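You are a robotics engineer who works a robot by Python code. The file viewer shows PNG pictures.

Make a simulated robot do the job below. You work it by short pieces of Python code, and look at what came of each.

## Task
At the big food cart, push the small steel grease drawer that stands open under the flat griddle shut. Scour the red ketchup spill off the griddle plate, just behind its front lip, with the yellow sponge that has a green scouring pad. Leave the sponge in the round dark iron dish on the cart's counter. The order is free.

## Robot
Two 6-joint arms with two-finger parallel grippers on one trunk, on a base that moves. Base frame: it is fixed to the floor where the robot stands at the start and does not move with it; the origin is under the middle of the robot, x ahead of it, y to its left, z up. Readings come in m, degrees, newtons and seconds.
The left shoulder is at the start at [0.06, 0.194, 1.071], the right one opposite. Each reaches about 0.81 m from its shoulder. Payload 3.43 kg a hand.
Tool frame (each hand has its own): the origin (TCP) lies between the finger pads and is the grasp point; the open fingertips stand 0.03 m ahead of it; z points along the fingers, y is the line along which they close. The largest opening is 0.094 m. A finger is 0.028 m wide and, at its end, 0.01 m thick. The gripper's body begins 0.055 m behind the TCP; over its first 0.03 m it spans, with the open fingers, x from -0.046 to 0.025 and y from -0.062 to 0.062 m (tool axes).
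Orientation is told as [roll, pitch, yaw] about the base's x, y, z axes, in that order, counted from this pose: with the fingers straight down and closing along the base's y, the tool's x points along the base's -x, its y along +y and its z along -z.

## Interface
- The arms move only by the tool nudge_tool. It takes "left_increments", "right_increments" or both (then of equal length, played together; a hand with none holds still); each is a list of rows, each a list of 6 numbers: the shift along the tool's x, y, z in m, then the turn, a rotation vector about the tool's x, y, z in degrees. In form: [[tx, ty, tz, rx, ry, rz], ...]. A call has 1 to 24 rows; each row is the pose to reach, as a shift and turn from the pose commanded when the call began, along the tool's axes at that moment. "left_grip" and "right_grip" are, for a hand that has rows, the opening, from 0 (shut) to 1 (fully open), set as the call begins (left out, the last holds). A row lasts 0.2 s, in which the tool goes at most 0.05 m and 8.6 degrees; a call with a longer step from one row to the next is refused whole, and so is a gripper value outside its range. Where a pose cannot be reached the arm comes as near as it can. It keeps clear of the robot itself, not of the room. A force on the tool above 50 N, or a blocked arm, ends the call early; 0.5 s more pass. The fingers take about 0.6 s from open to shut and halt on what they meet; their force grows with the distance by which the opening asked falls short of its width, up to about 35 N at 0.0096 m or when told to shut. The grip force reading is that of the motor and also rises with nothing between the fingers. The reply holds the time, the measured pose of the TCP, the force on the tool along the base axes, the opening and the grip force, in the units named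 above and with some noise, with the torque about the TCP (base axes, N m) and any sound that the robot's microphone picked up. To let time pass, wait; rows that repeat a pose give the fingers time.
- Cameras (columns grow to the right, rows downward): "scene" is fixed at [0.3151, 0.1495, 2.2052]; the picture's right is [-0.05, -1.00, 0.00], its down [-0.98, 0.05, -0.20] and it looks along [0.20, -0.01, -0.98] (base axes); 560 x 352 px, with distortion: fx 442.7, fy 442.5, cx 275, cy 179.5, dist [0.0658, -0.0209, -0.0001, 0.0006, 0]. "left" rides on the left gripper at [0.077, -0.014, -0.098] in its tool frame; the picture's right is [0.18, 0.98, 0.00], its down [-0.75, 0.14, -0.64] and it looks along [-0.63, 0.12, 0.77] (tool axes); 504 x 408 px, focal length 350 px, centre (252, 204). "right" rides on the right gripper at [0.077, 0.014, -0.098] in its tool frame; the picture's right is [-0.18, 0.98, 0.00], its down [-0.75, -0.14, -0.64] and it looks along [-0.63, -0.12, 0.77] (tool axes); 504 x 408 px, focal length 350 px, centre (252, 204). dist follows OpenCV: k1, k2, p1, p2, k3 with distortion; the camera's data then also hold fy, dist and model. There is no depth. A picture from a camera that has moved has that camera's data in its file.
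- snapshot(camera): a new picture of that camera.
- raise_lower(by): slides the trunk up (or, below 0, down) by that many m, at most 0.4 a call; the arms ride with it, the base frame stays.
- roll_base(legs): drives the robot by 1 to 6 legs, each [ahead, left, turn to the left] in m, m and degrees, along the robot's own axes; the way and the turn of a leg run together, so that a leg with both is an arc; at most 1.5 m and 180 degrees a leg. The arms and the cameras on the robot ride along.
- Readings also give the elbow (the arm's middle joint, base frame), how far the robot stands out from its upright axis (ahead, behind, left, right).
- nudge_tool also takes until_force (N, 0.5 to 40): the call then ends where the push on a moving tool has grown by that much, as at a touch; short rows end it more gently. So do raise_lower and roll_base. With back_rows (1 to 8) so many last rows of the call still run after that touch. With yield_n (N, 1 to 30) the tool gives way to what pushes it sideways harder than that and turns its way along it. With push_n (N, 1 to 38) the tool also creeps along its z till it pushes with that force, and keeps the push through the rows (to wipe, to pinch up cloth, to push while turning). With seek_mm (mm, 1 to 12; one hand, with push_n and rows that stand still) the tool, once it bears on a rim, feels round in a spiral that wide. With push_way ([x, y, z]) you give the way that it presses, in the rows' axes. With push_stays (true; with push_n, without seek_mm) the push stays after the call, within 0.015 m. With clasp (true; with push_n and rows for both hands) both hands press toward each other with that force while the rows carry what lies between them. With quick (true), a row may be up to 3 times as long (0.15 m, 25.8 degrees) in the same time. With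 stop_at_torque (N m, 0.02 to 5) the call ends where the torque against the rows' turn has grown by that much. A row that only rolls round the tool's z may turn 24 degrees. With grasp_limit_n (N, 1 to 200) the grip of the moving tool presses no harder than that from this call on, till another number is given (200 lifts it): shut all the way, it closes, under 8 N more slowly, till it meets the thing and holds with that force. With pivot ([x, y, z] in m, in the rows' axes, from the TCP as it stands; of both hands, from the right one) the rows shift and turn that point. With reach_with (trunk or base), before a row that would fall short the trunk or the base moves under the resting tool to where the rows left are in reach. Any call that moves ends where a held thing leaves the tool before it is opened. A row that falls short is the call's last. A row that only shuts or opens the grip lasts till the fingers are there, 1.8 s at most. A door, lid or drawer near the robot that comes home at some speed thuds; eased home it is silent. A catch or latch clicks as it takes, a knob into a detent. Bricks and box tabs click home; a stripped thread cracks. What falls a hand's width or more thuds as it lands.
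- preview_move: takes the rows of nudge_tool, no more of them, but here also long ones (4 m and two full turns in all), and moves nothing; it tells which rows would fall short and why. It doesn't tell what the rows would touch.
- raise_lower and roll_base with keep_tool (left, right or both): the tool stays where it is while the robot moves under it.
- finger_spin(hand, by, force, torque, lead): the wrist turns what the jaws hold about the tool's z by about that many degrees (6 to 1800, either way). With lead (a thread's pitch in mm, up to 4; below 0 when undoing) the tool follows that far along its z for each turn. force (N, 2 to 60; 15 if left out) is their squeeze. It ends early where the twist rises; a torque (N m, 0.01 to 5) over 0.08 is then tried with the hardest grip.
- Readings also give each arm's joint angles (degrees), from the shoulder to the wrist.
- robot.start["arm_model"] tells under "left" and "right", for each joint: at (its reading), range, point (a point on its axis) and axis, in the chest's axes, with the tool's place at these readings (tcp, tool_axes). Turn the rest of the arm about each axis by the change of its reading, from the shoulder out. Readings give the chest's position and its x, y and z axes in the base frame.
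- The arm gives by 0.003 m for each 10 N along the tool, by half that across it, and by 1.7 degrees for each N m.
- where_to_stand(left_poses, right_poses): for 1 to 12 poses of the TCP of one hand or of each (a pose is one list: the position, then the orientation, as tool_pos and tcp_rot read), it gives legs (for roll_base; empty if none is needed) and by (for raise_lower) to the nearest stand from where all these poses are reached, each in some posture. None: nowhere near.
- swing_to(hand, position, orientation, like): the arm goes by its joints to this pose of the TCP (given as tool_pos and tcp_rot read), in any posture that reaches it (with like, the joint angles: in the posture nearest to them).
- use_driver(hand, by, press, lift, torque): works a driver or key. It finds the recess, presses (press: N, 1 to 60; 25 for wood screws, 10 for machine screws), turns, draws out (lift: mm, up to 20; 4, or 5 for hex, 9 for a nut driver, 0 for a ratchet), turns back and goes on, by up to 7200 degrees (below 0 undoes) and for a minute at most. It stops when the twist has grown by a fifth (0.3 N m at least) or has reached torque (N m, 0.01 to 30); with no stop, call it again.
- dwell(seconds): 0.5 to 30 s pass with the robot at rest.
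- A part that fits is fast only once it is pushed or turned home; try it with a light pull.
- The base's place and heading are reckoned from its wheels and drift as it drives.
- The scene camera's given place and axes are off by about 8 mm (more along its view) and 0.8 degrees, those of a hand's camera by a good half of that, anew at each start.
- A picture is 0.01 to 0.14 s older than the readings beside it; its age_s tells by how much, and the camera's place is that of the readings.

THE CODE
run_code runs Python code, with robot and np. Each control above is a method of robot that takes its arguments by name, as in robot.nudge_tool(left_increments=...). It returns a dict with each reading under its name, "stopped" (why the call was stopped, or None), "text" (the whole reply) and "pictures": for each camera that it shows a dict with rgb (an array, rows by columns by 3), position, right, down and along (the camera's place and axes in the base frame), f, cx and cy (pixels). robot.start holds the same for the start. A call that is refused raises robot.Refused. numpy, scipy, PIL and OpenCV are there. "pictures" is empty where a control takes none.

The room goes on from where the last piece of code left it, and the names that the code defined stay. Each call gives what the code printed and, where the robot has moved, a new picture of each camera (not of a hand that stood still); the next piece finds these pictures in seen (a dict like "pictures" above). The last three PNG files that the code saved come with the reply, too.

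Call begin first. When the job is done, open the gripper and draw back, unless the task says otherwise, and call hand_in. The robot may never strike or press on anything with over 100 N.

Request:
begin()

```text
The code runs in /workdir/runs/start0.
clock: 0.0
left_tool_pos: [0.4641, 0.3581, 1.0002]
left_tcp_rot: [-0.1, -0.1, 0.0]
left_contact_force: [-0.1, 0.2, -0.1]
left_ft_torque: [0.02, 0.03, 0.0]
left_width: 0.0941
left_finger_force: 0.0
left_joint angles: [15.0, 22.3, 0.0, 95.3, -22.6, 59.1, -3.9]
left_elbow: [0.2059, 0.3286, 1.3221]
right_tool_pos: [0.4193, -0.0211, 1.0001]
right_tcp_rot: [0.0, 0.0, -0.1]
right_contact_force: [-0.2, 0.1, -0.2]
right_ft_torque: [-0.05, -0.02, 0.0]
right_width: 0.0939
right_finger_force: 0.0
right_joint angles: [-30.4, 32.4, 0.0, 105.2, -21.2, 54.7, 44.6]
right_elbow: [0.2344, -0.1868, 1.3411]
trunk travel left (down, up): [-0.5, 0.09]
robot x, y, heading: [-0.0001, -0.0002, -0.2]
stands out: [0.51, 0.308, 0.421, 0.356]
chest position: [-0.0006, -0.0002, 1.0718]
chest axes: [[1.0, 0.0, 0.0003], [0.0, 1.0, 0.0], [-0.0003, 0.0, 1.0]]
at 0 s; pictures: scene, right, left
```

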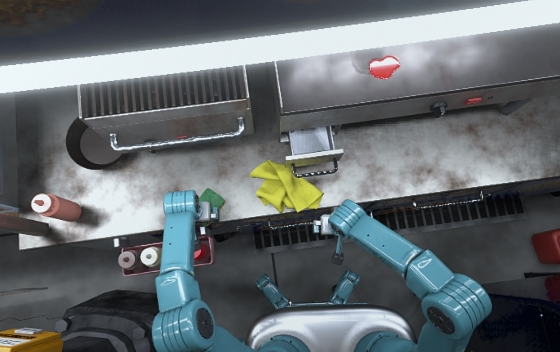

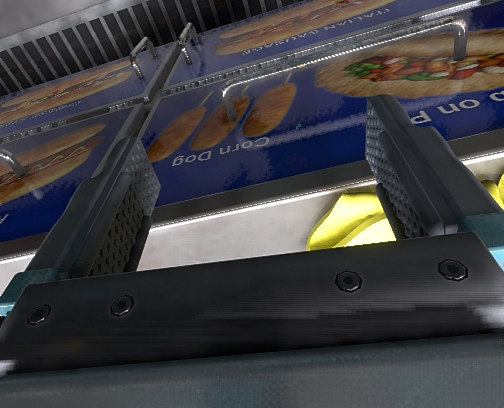

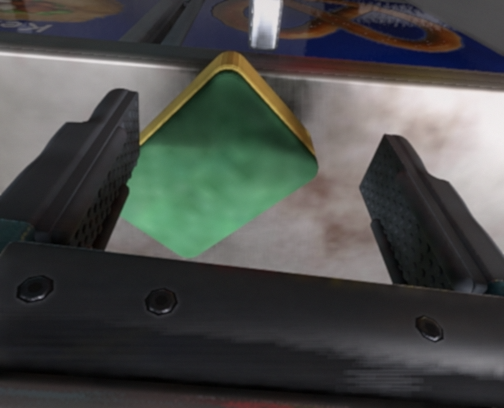

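```python
import numpy as np, cv2
from PIL import Image
print(robot.start.keys())
P=robot.start['pictures']
for k,v in P.items():
    print(k,{a:(b if a!='rgb' else b.shape) for a,b in v.items()})
print(robot.start['arm_model'])
def up(img,name,s=3,box=None):
    if box is not None:
        img=img[box[1]:box[3],box[0]:box[2]]
    Image.fromarray(cv2.resize(np.ascontiguousarray(img),None,fx=s,fy=s,interpolation=cv2.INTER_CUBIC)).save(name)
up(P['scene']['rgb'],'a.png',3)
up(P['scene']['rgb'],'b.png',6,(240,30,500,230))
up(P['scene']['rgb'],'c.png',6,(20,60,280,280))
```

```text
dict_keys(['stopped', 'text', 'clock', 'left_tool_pos', 'left_tcp_rot', 'left_contact_force', 'left_ft_torque', 'left_width', 'left_finger_force', 'left_joint angles', 'left_elbow', 'right_tool_pos', 'right_tcp_rot', 'right_contact_force', 'right_ft_torque', 'right_width', 'right_finger_force', 'right_joint angles', 'right_elbow', 'trunk travel left (down, up)', 'robot x, y, heading', 'stands out', 'chest position', 'chest axes', 'pictures', 'arm_model'])
scene {'position': array([0.3151, 0.1495, 2.2052]), 'right': array([-0.0505, -0.9987,  0.    ]), 'down': array([-0.9786,  0.0494, -0.1999]), 'along': array([ 0.1996, -0.0101, -0.9798]), 'f': 442.7, 'cx': 275.0, 'cy': 179.5, 'fy': 442.5, 'dist': array([ 0.0658, -0.0209, -0.0001,  0.0006,  0.    ]), 'model': 'radial', 'age_s': 0.061, 'rgb': (352, 560, 3)}
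right {'position': array([ 0.3408, -0.0042,  1.0964]), 'right': array([ 1.843e-01,  9.828e-01, -4.000e-04]), 'down': array([ 0.7537, -0.1412,  0.6419]), 'along': array([ 0.6309, -0.1186, -0.7668]), 'f': 350.3, 'cx': 252.0, 'cy': 204.0, 'age_s': 0.033, 'rgb': (408, 504, 3)}
left {'position': array([0.3876, 0.3449, 1.0982]), 'right': array([-0.1837,  0.983 , -0.0026]), 'down': array([0.7527, 0.1424, 0.6428]), 'along': array([ 0.6321,  0.1162, -0.7661]), 'f': 350.3, 'cx': 252.0, 'cy': 204.0, 'age_s': 0.028, 'rgb': (408, 504, 3)}
{'left': {'at': [15.0, 22.28, 0.0, 95.26, -22.59, 59.11, -3.92], 'range': [[-129.0, 129.0], [-84.0, 118.0], [0.0, 0.0], [2.0, 147.0], [-164.0, 164.0], [-115.0, 115.0], [-172.0, 172.0]], 'point': [[0.0603, 0.1408, -0.1468], [0.0603, 0.1944, 0.0], [0.0953, 0.2335, 0.0798], [0.2083, 0.3282, 0.2508], [0.3011, 0.3479, 0.2323], [0.4649, 0.3588, 0.1341], [0.465, 0.3587, 0.0641]], 'axis': [[0.0003, 0.3429, 0.9394], [-0.259, 0.9073, -0.3312], [0.0, 0.0, 0.0], [-0.259, 0.9073, -0.3312], [-0.8563, -0.0571, 0.5133], [-0.0675, 0.9977, -0.0017], [-0.0003, 0.0017, 1.0]], 'slides': [False, False, False, False, False, False, False], 'tcp': [0.465, 0.3585, -0.0709], 'tool_axes': [[-1.0, 0.0008, -0.0003], [0.0008, 1.0, -0.0017], [0.0003, -0.0017, -1.0]]}, 'right': {'at': [-30.37, 32.4, 0.0, 105.24, -21.24, 54.74, 44.6], 'range': [[-129.0, 129.0], [-84.0, 118.0], [0.0, 0.0], [2.0, 147.0], [-164.0, 164.0], [-115.0, 115.0], [-172.0, 172.0]], 'point': [[0.0603, -0.1408, -0.1468], [0.0603, -0.1944, 0.0], [0.1045, -0.1977, 0.0847], [0.2332, -0.1851, 0.2697], [0.3078, -0.1292, 0.2444], [0.419, -0.0195, 0.1339], [0.419, -0.0195, 0.0639]], 'axis': [[-0.0003, 0.3429, -0.9394], [-0.5055, 0.8105, 0.296], [0.0, 0.0, 0.0], [-0.5055, 0.8105, 0.296], [0.5812, 0.5733, -0.5775], [-0.7022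, 0.712, 0.0003], [-0.0004, 0.0, -1.0]], 'slides': [False, False, False, False, False, False, False], 'tcp': [0.4189, -0.0195, -0.0711], 'tool_axes': [[-1.0, -0.0001, 0.0004], [-0.0001, 1.0, -0.0001], [-0.0004, 0.0, -1.0]]}}
at 0 s; pictures: a.png, b.png, c.png
```

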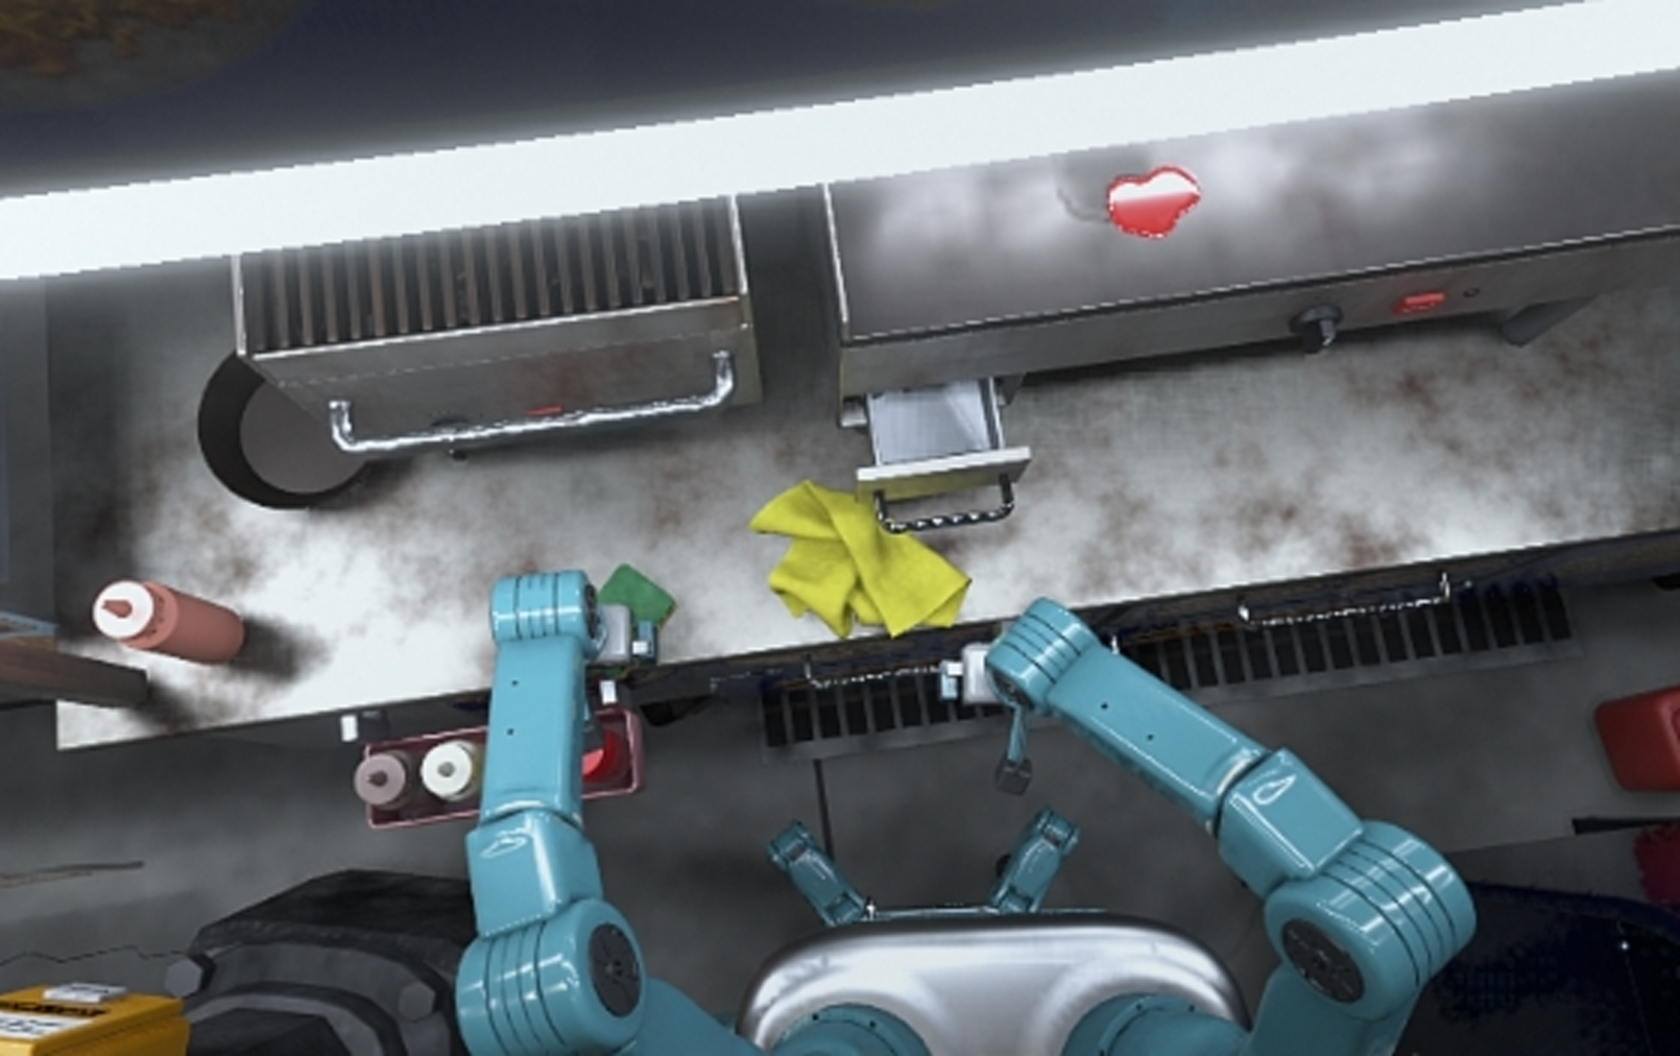

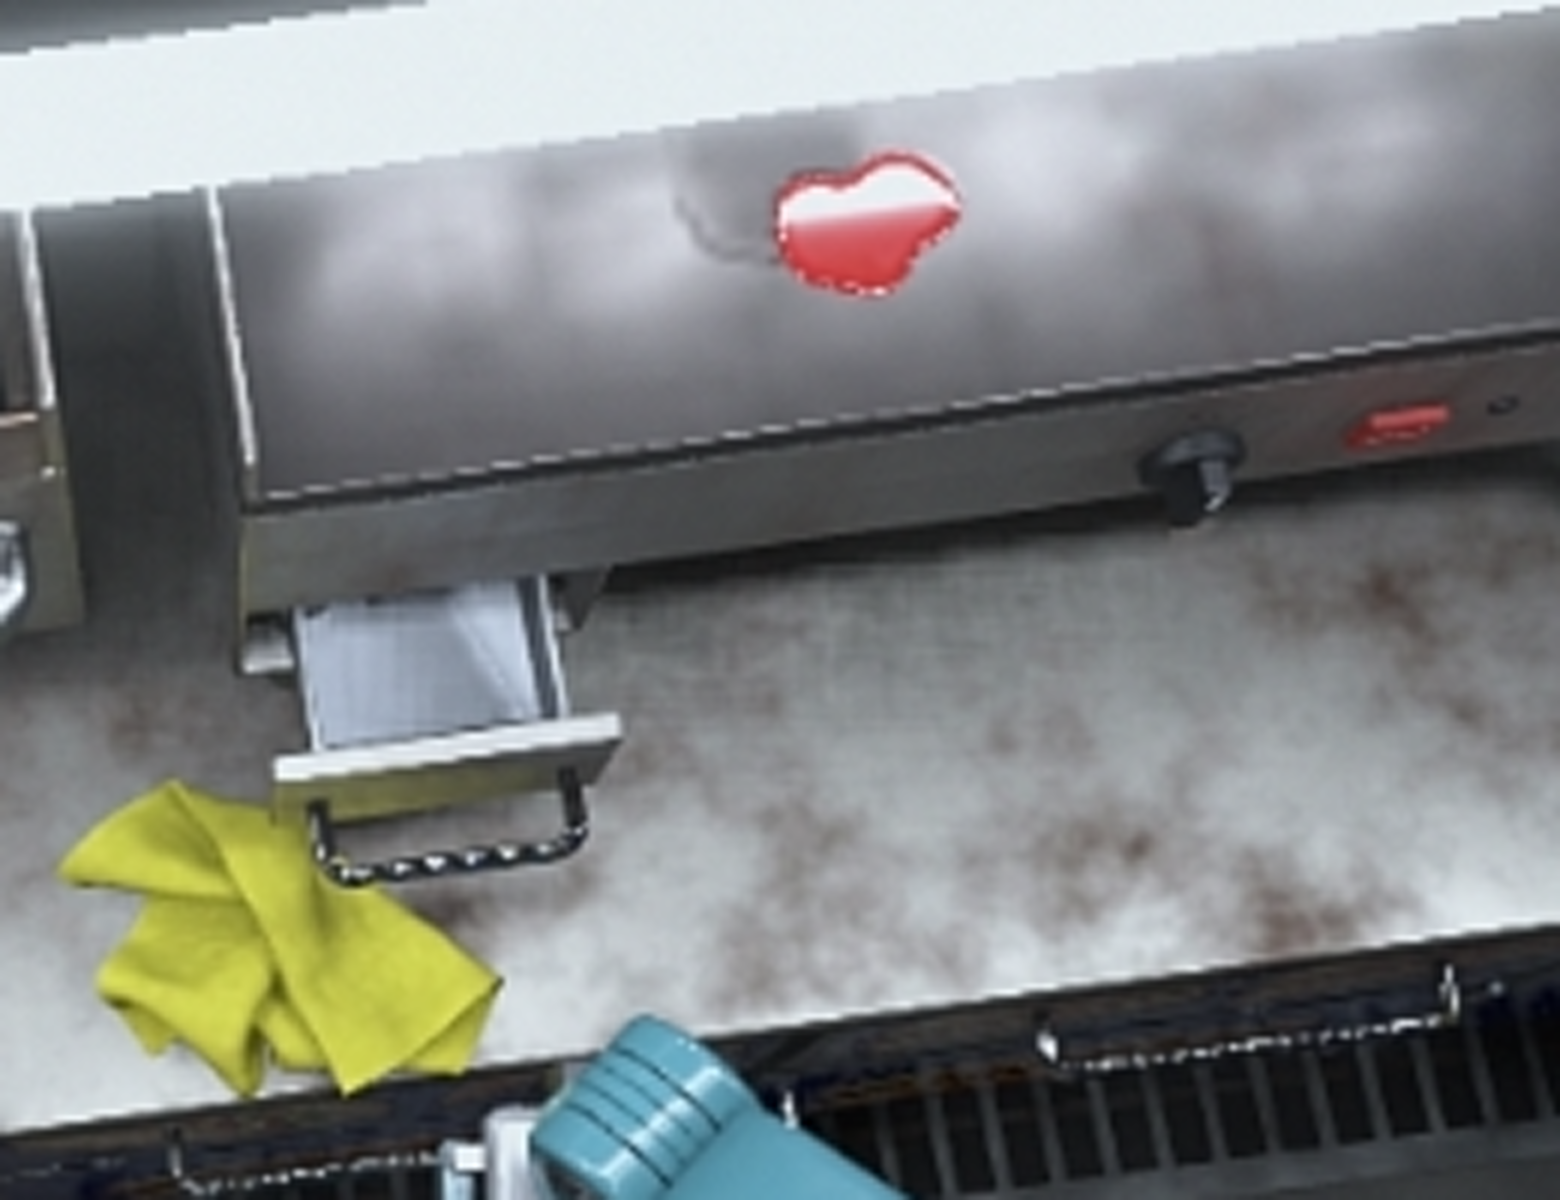

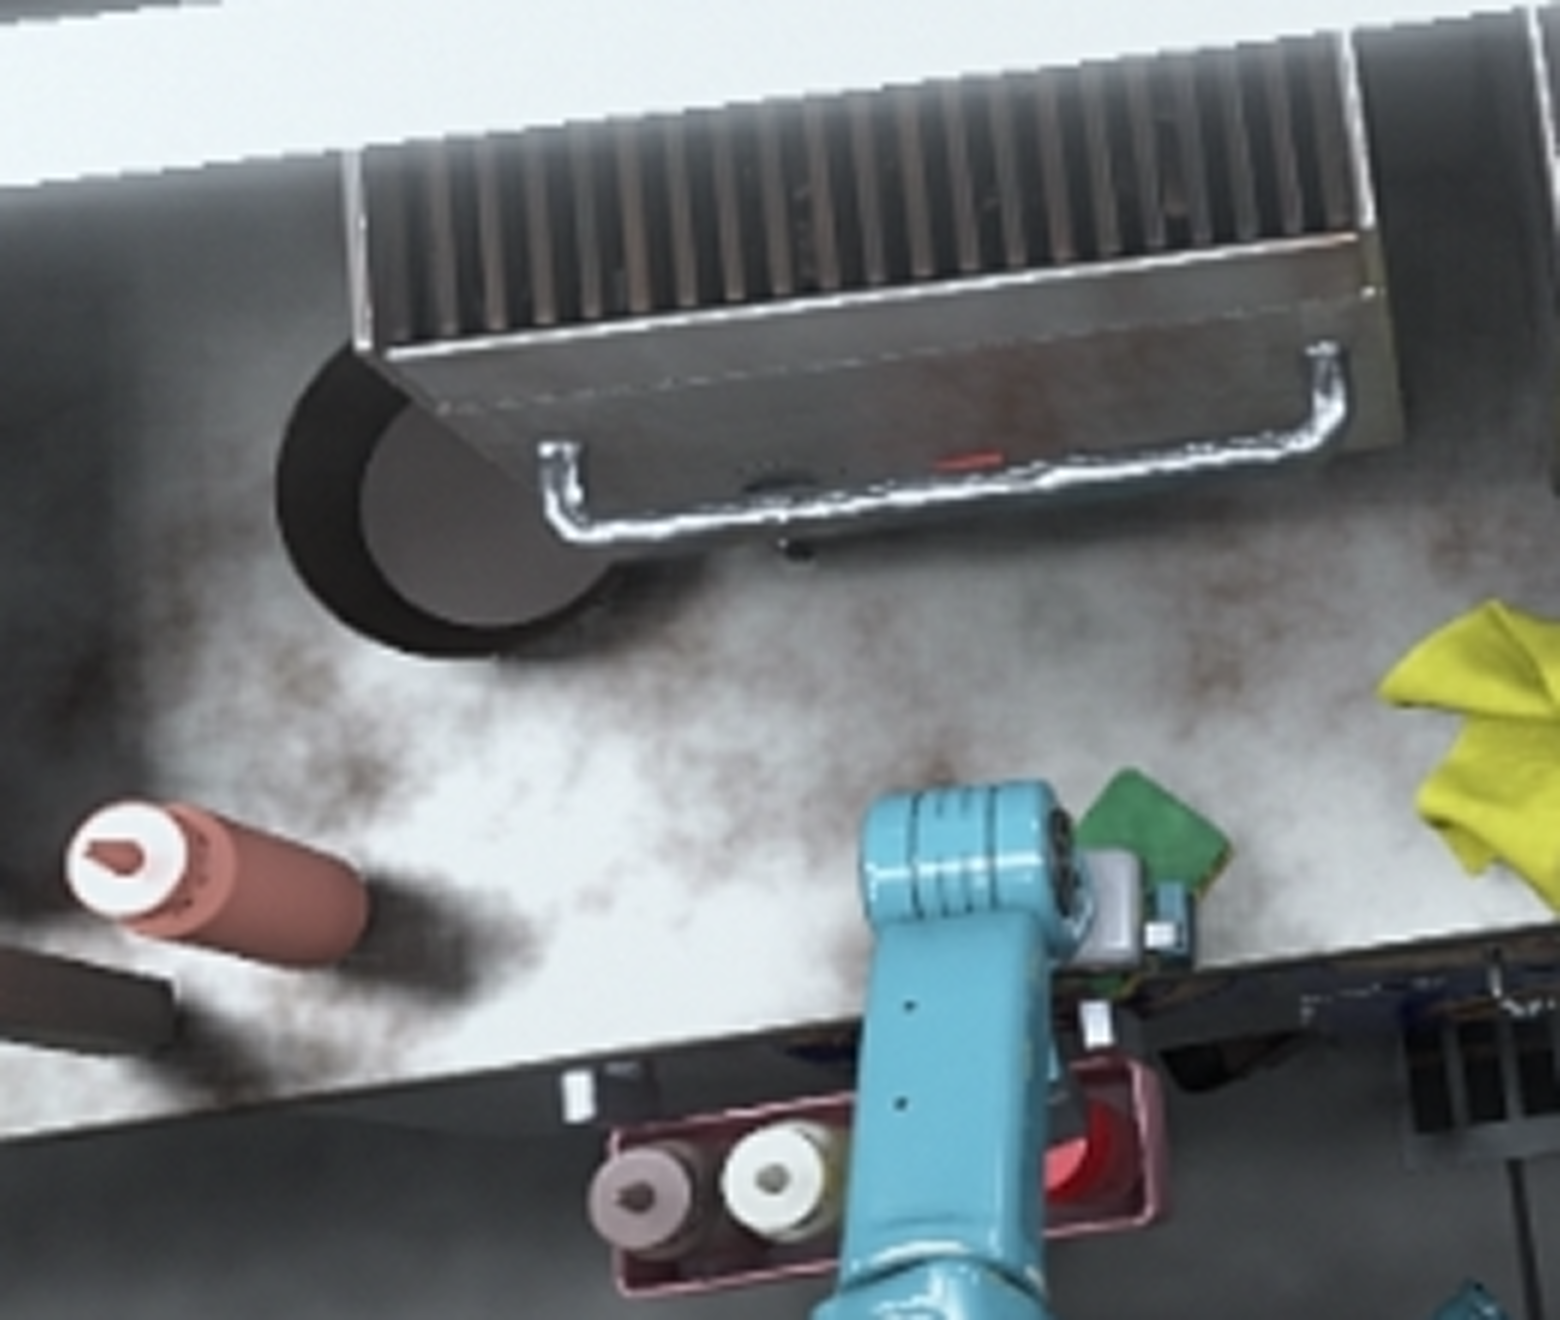

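```python
from scipy.spatial.transform import Rotation as Rot
np.set_printoptions(precision=4,suppress=True)
def ray(p,u,v):
    x=(u-p['cx'])/p['f']; y=(v-p['cy'])/p.get('fy',p['f'])
    if 'dist' in p:
        K=np.array([[p['f'],0,p['cx']],[0,p.get('fy',p['f']),p['cy']],[0,0,1]])
        x,y=cv2.undistortPoints(np.array([[[u,v]]],float),K,np.array(p['dist'])).ravel()
    d=np.array(p['right'])*x+np.array(p['down'])*y+np.array(p['along'])
    return np.array(p['position']),d/np.linalg.norm(d)
def atz(p,u,v,z):
    o,d=ray(p,u,v); return o+d*(z-o[2])/d[2]
def proj(p,X):
    X=np.atleast_2d(X)-np.array(p['position'])
    c=np.stack([X@np.array(p['right']),X@np.array(p['down']),X@np.array(p['along'])],1)
    x=c[:,0]/c[:,2]; y=c[:,1]/c[:,2]
    if 'dist' in p:
        k1,k2,p1,p2,k3=p['dist']; r2=x*x+y*y; k=1+k1*r2+k2*r2*r2+k3*r2**3
        x,y=x*k+2*p1*x*y+p2*(r2+2*x*x), y*k+p1*(r2+2*y*y)+2*p2*x*y
    return np.stack([x*p['f']+p['cx'],y*p.get('fy',p['f'])+p['cy']],1)
def tri(*obs):
    A=np.zeros((3,3));b=np.zeros(3);R=[]
    for p,u,v in obs:
        o,d=ray(p,u,v);M=np.eye(3)-np.outer(d,d);A+=M;b+=M@o;R.append((o,M))
    X=np.linalg.solve(A,b)
    return X,[round(float(np.linalg.norm(M@(X-o))),4) for o,M in R]
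S0=P['scene'];L0=P['left'];R0=P['right']
print(tri((S0,208,188),(L0,188,258)))
for z in (0.85,0.88,0.9,0.92):
    print(z,'edge scene',atz(S0,20,249.5,z),atz(S0,240,218,z),atz(S0,500,184.5,z))
    print('  edge left',atz(L0,0,52,z),atz(L0,500,84,z),' right',atz(R0,0,262,z),atz(R0,500,160,z))
```

```text
(array([0.5556, 0.333 , 0.9539]), [0.0031, 0.0031])
0.85 edge scene [0.4173 0.9031 0.85  ] [0.4762 0.2488 0.85  ] [ 0.5406 -0.5531  0.85  ]
  edge left [0.4917 0.1896 0.85  ] [0.4489 0.5366 0.85  ]  right [ 0.5733 -0.321   0.85  ] [0.5346 0.1687 0.85  ]
0.88 edge scene [0.4151 0.8864 0.88  ] [0.4726 0.2466 0.88  ] [ 0.5356 -0.5375  0.88  ]
  edge left [0.4791 0.2084 0.88  ] [0.4415 0.5135 0.88  ]  right [ 0.545  -0.2825  0.88  ] [0.511  0.1477 0.88  ]
0.9 edge scene [0.4136 0.8753 0.9   ] [0.4702 0.2452 0.9   ] [ 0.5323 -0.5272  0.9   ]
  edge left [0.4708 0.2209 0.9   ] [0.4366 0.498  0.9   ]  right [ 0.5262 -0.2567  0.9   ] [0.4953 0.1336 0.9   ]
0.92 edge scene [0.4121 0.8641 0.92  ] [0.4678 0.2437 0.92  ] [ 0.529  -0.5168  0.92  ]
  edge left [0.4624 0.2334 0.92  ] [0.4316 0.4826 0.92  ]  right [ 0.5073 -0.231   0.92  ] [0.4795 0.1196 0.92  ]
at 0 s; pictures: none, as the robot has not moved
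```

```python
RD=np.diag([-1.,1,-1])
def RM(rpy): return Rot.from_euler('xyz',rpy,degrees=True).as_matrix()@RD
def RPY(R): return Rot.from_matrix(R@RD.T).as_euler('xyz',degrees=True)
st=dict(robot.start)
def upd(r):
    global st
    st=dict(st); st.update({k:v for k,v in r.items() if k!='pictures'}); return r
def pose(h): return np.array(st[h+'_tool_pos'],float),RM(st[h+'_tcp_rot'])
def mkrows(h,wps,step=0.03,ang=6,n=None,frm=None):
    p0,R0_=frm if frm is not None else pose(h); rows=[]; pa,Ra=p0,R0_
    for pb,Rb in wps:
        pb=np.array(pb,float); Rb=Ra if Rb is None else (RM(Rb) if np.ndim(Rb)==1 else Rb)
        rv=Rot.from_matrix(Ra.T@Rb).as_rotvec()
        k=n or max(1,int(np.ceil(max(np.linalg.norm(pb-pa)/step,np.degrees(np.linalg.norm(rv))/ang))))
        for i in range(1,k+1):
            p=pa+(pb-pa)*i/k; R=Ra@Rot.from_rotvec(rv*i/k).as_matrix()
            rows.append(list(R0_.T@(p-p0))+list(np.degrees(Rot.from_matrix(R0_.T@R).as_rotvec())))
        pa,Ra=pb,Rb
    return [[float(x) for x in r] for r in rows]
def show(h,r=None):
    print(h,'pos',np.round(st[h+'_tool_pos'],4),'rot',st[h+'_tcp_rot'],'F',st[h+'_contact_force'],'T',st[h+'_ft_torque'],'w',st[h+'_width'],'gf',st[h+'_finger_force'],'q',st[h+'_joint angles'],'elb',st[h+'_elbow'],'stop',st['stopped'])
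def move(h,pos,rot=None,grip=None,step=0.03,ang=6,quiet=False,**kw):
    rows=mkrows(h,[(pos,rot)],step,ang)
    if len(rows)>24: rows=mkrows(h,[(pos,rot)],n=24)
    a={h+'_increments':rows}
    if grip is not None: a[h+'_grip']=grip
    r=upd(robot.nudge_tool(**a,**kw))
    if not quiet: show(h)
    return r
def prev(h,wps):
    rows=mkrows(h,wps,n=max(1,24//len(wps)//2))
    r=robot.preview_move(**{h+'_increments':rows}); print(r['text']); return r
def snap(c):
    r=robot.snapshot(camera=c); return r['pictures'][c]
def view(p,name,s=2.5,rot=True):
    img=p['rgb']
    if rot: img=img[::-1,::-1]
    up(img,name,s)
r=move('right',[0.42,-0.08,1.25],[0,-20,0]); R1=r['pictures']['right']
print(r['text'])
r=move('left',[0.46,0.36,1.13],[0,0,0]); L1=r['pictures']['left']
view(R1,'a.png');view(L1,'b.png')
```

```text
right pos [ 0.4216 -0.0811  1.251 ] rot [0.0, -20.0, 0.2] F [-0.3, 0.8, 0.7] T [0.0, 0.01, 0.01] w 0.0939 gf 0.0 q [-38.8, 10.2, 0.0, 86.0, -28.0, 80.8, 38.8] elb [0.1309, -0.2429, 1.3796] stop None
Traceback (most recent call last):
  File "code3", line 40, in <module>
    r=move('right',[0.42,-0.08,1.25],[0,-20,0]); R1=r['pictures']['right']
                                                    ~~~~~~~~~~~~~^^^^^^^^^
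KeyError: 'right'
at 2 s; pictures: scene, right
```

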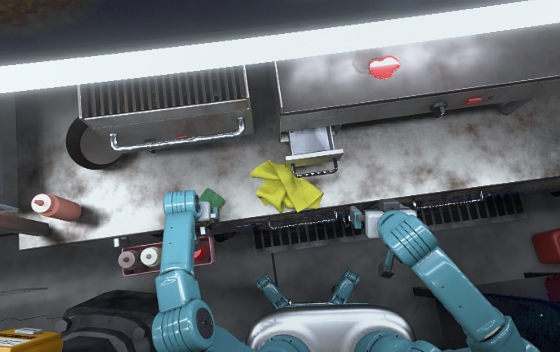

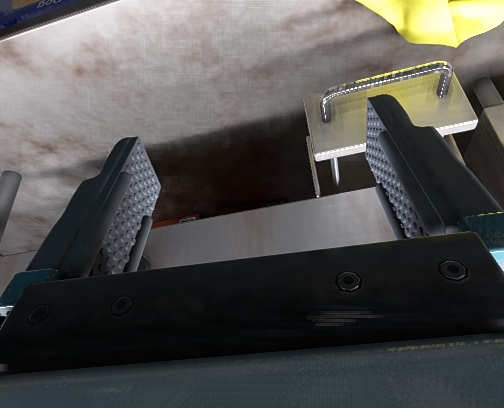

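```python
R1=snap('right')
move('right',[0.42,-0.08,1.33],[0,-40,0]); R2=snap('right')
move('left',[0.48,0.36,1.12],[0,0,0]); L1=snap('left')
view(R1,'a.png');view(R2,'b.png');view(L1,'c.png')
```

```text
right pos [ 0.4186 -0.0763  1.3286] rot [0.2, -39.9, -0.2] F [0.4, 0.0, -0.4] T [-0.04, 0.02, -0.03] w 0.0939 gf 0.1 q [-48.0, 4.2, 0.0, 85.8, -42.2, 76.5, 46.2] elb [0.099, -0.2609, 1.3859] stop None
left pos [0.4807 0.3585 1.1199] rot [-0.1, 0.0, -0.1] F [0.6, -0.2, 0.2] T [0.01, 0.02, -0.03] w 0.0941 gf 0.0 q [9.2, 20.1, 0.0, 75.4, -19.9, 81.7, -6.8] elb [0.201, 0.3104, 1.3315] stop None
at 5 s; pictures: scene, right, left, a.png, b.png, c.png
```

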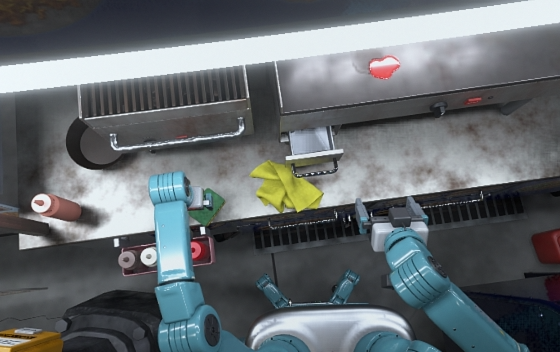

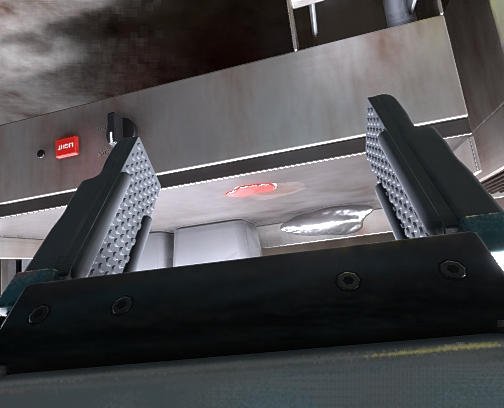

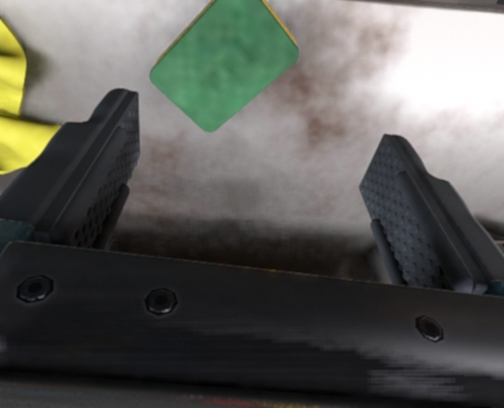

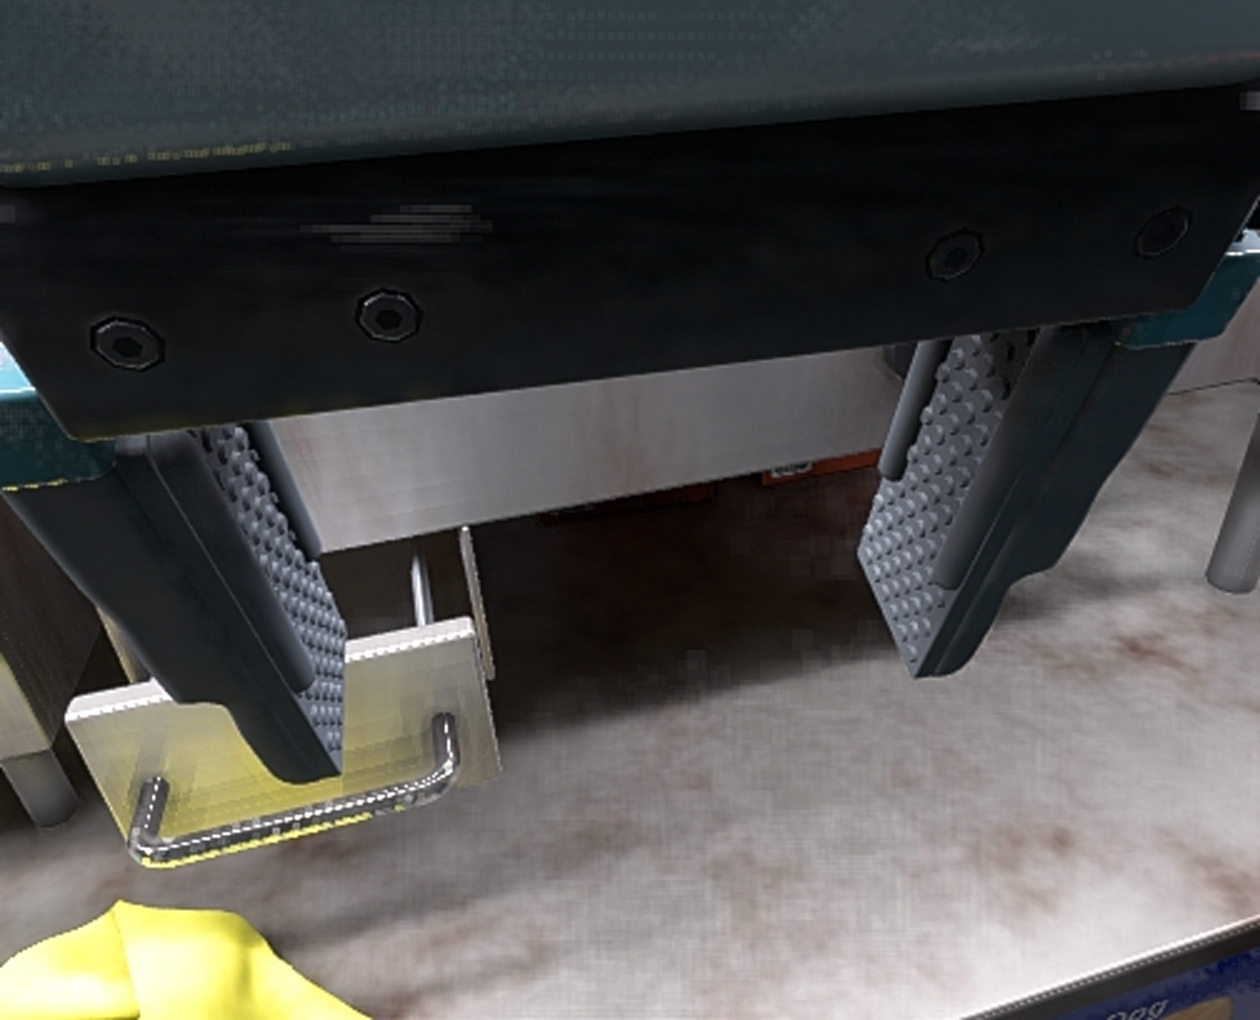

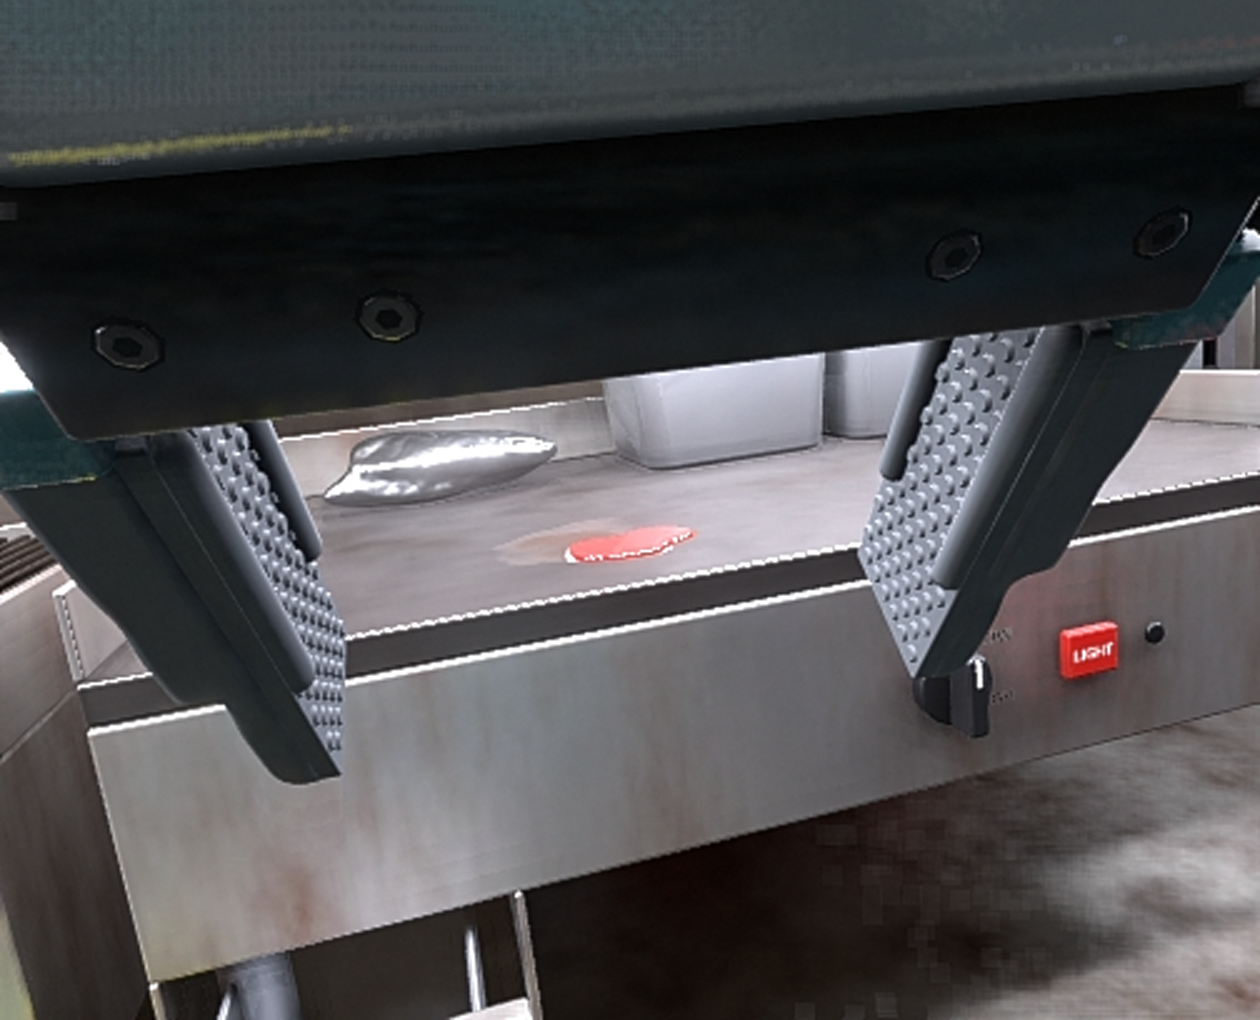

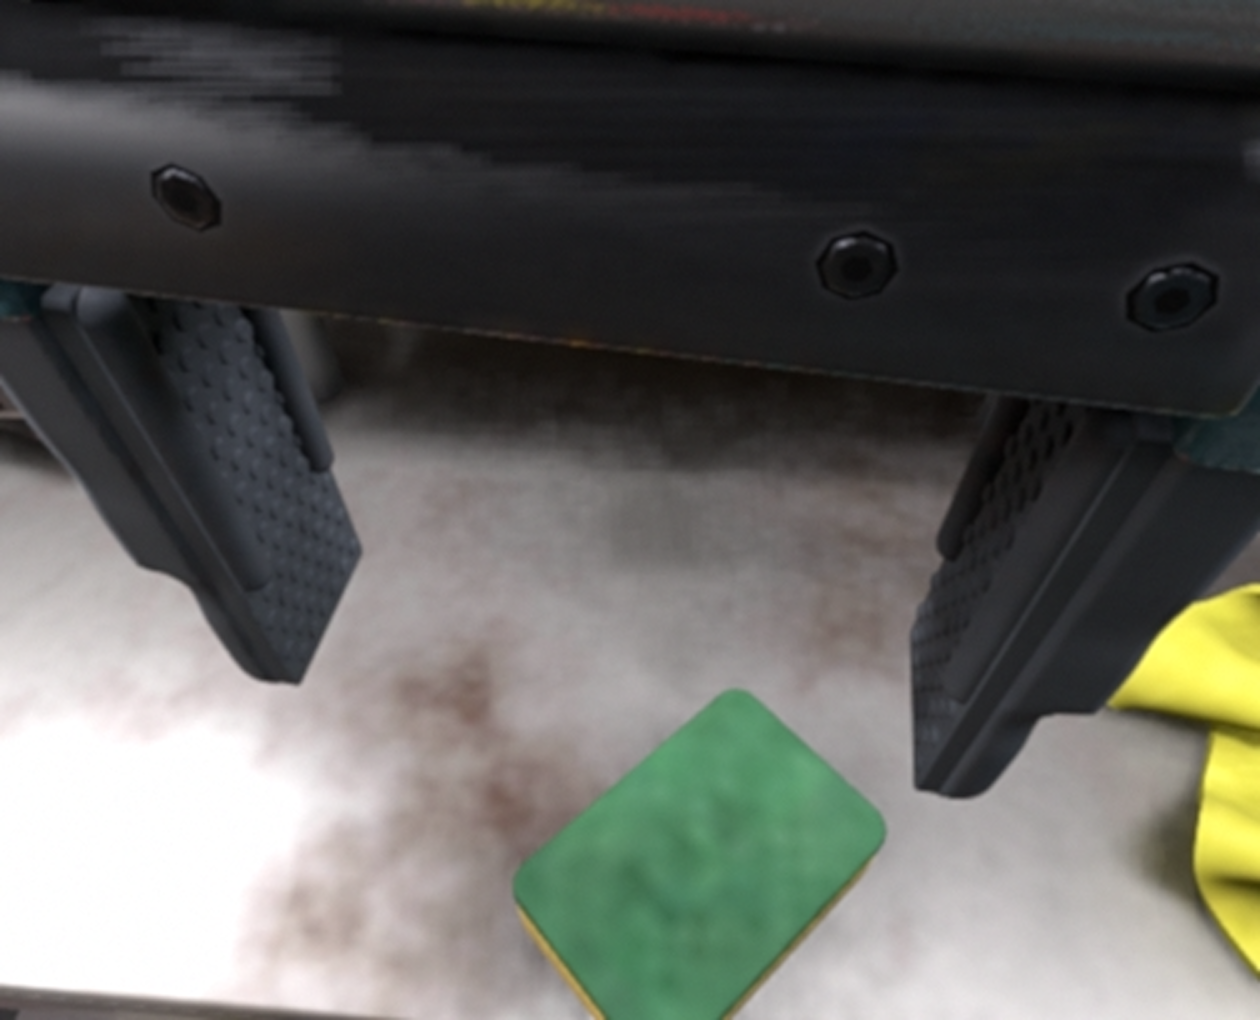

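```python
def hv(p,U,V,s=2.5): return (p,503.5-U/s,407.5-V/s)
def sb(U,V): return (S0,240+U/6-.5,30+V/6-.5)
def sc(U,V): return (S0,20+U/6-.5,60+V/6-.5)
print('spill',tri(hv(R2,628,543),sb(862,222)))
print('LIGHT',tri(hv(R2,1092,652),sb(1405,428)))
print('front face top-left',tri(hv(R2,90,735),sb(243,517)))
print('plate top-left',tri(hv(R2,80,688),sb(256,499)))
print('drawer front top right',tri(hv(R1,472,630),sb(620,737)))
print('drawer front top left',tri(hv(R1,66,718),sb(275,781)))
print('drawer front bottom right',tri(hv(R1,498,775),sb(597,783)))
print('handle right root',tri(hv(R1,443,720),sb(568,778)))
print('handle left root',tri(hv(R1,156,785),sb(317,808)))
print('handle right bend',tri(hv(R1,443,785),sb(575,843)))
print('handle left bend',tri(hv(R1,145,857),sb(335,873)))
print('rail top right',tri(hv(R1,466,528),hv(R2,519,893)))
print('rail bottom right',tri(hv(R1,490,677),sb(565,630)))
print('sponge far',tri(hv(L1,735,688),(L0,188,258)), tri(hv(L1,735,688),sc(1128,768)))
print('sponge left',tri(hv(L1,513,888),(L0,317,167)))
print('sponge right',tri(hv(L1,886,830),sc(1230,848)))
```

```text
spill (array([ 0.7634, -0.1206,  1.248 ]), [0.0024, 0.0024])
LIGHT (array([ 0.7004, -0.3537,  1.1655]), [0.0037, 0.0037])
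front face top-left (array([0.6643, 0.122 , 1.2249]), [0.0022, 0.0022])
plate top-left (array([0.6627, 0.1187, 1.2464]), [0.0038, 0.0038])
drawer front top right (array([ 0.6018, -0.0392,  1.1034]), [0.0002, 0.0002])
drawer front top left (array([0.5899, 0.1098, 1.1013]), [0.001, 0.001])
drawer front bottom right (array([ 0.6011, -0.0395,  1.0233]), [0.0014, 0.0014])
handle right root (array([ 0.5941, -0.0214,  1.0659]), [0.0001, 0.0001])
handle left root (array([0.5866, 0.0899, 1.0638]), [0.0001, 0.0001])
handle right bend (array([ 0.5654, -0.0219,  1.06  ]), [0.0014, 0.0014])
handle left bend (array([0.5564, 0.0848, 1.0601]), [0.002, 0.002])
rail top right (array([ 0.7027, -0.035 ,  1.0912]), [0.0008, 0.0008])
rail bottom right (array([ 0.6787, -0.0347,  1.013 ]), [0.0014, 0.0014])
sponge far (array([0.5434, 0.3367, 0.9653]), [0.0, 0.0]) (array([0.5606, 0.3349, 0.9337]), [0.0008, 0.0008])
sponge left (array([0.4713, 0.3905, 0.9635]), [0.0001, 0.0001])
sponge right (array([0.5164, 0.2844, 0.9423]), [0.0008, 0.0008])
at 5 s; pictures: none, as the robot has not moved
```

```python
prev('right',[([0.42,-0.02,1.2],[0,-50,5]),([0.45,0.022,1.09],[0,-65,5]),([0.62,0.037,1.07],[0,-65,5])])
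def sa(U,V): return (S0,U/3-.5,V/3-.5)
for n,(U,V),z in [('wheelL',(795,822),0.08),('wheelR',(1055,812),0.08),('caddy fr',(640,790),0.75),('caddy fl',(372,826),0.75),('hydr',(470,885),0.1),('hydr',(470,885),0.4),('hydr',(350,872),0.1),('yellow',(185,1000),0.8),('blue',(1470,880),0.0),('blue',(1470,880),0.6),('red',(1600,720),0.2),('doorhandle',(880,680),0.7),('dish',(300,440),0.92),('bottle',(215,625),0.91),('post',(148,690),0.91),('grill TL',(243,357),1.25),('grill handle L',(345,447),1.15)]:
    print(n,z,atz(*sa(U,V),z))
```

```text
every row is in reach
wheelL 0.08 [0.3016 0.1994 0.08  ]
wheelR 0.08 [ 0.2971 -0.2066  0.08  ]
caddy fr 0.75 [0.348  0.3483 0.75  ]
caddy fl 0.75 [0.3263 0.6321 0.75  ]
hydr 0.1 [0.2351 0.6978 0.1   ]
hydr 0.4 [0.2465 0.6196 0.4   ]
hydr 0.1 [0.2649 0.8789 0.1   ]
yellow 0.8 [0.1687 0.7934 0.8   ]
blue 0.0 [ 0.1637 -0.8629 -0.    ]
blue 0.6 [ 0.2049 -0.5874  0.6   ]
red 0.2 [ 0.3963 -0.9925  0.2   ]
doorhandle 0.7 [0.4571 0.0817 0.7   ]
dish 0.92 [0.7046 0.6536 0.92  ]
bottle 0.91 [0.5248 0.7333 0.91  ]
post 0.91 [0.4652 0.7932 0.91  ]
grill TL 1.25 [0.6709 0.5674 1.25  ]
grill handle L 1.15 [0.6273 0.5272 1.15  ]
at 5 s; pictures: scene
```

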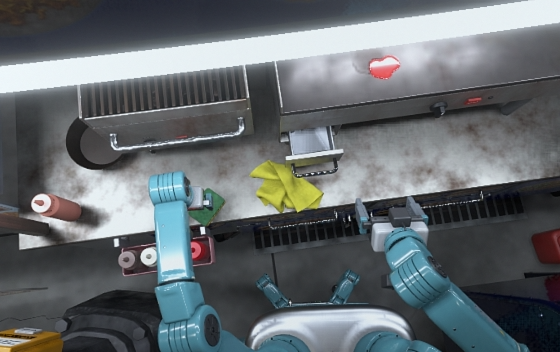

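```python
move('right',[0.42,-0.02,1.2],[0,-45,5]); R3=snap('right')
move('right',[0.46,0.022,1.09],[0,-62,5]); R4=snap('right')
view(R3,'a.png');view(R4,'b.png')
```

```text
right pos [ 0.4186 -0.0198  1.2003] rot [-0.6, -44.8, 5.2] F [0.1, -0.5, 0.0] T [0.01, -0.01, -0.03] w 0.0939 gf 0.0 q [-49.2, 5.7, 0.0, 114.6, -56.5, 51.9, 69.6] elb [0.103, -0.2568, 1.3821] stop None
right pos [0.4607 0.0234 1.0899] rot [1.5, -61.9, 3.9] F [-0.2, 0.5, 0.5] T [0.0, 0.0, 0.0] w 0.0939 gf 0.1 q [-46.0, 24.0, 0.0, 129.7, -112.6, 48.3, 130.5] elb [0.1734, -0.1785, 1.3713] stop None
at 8 s; pictures: scene, right, a.png, b.png
```

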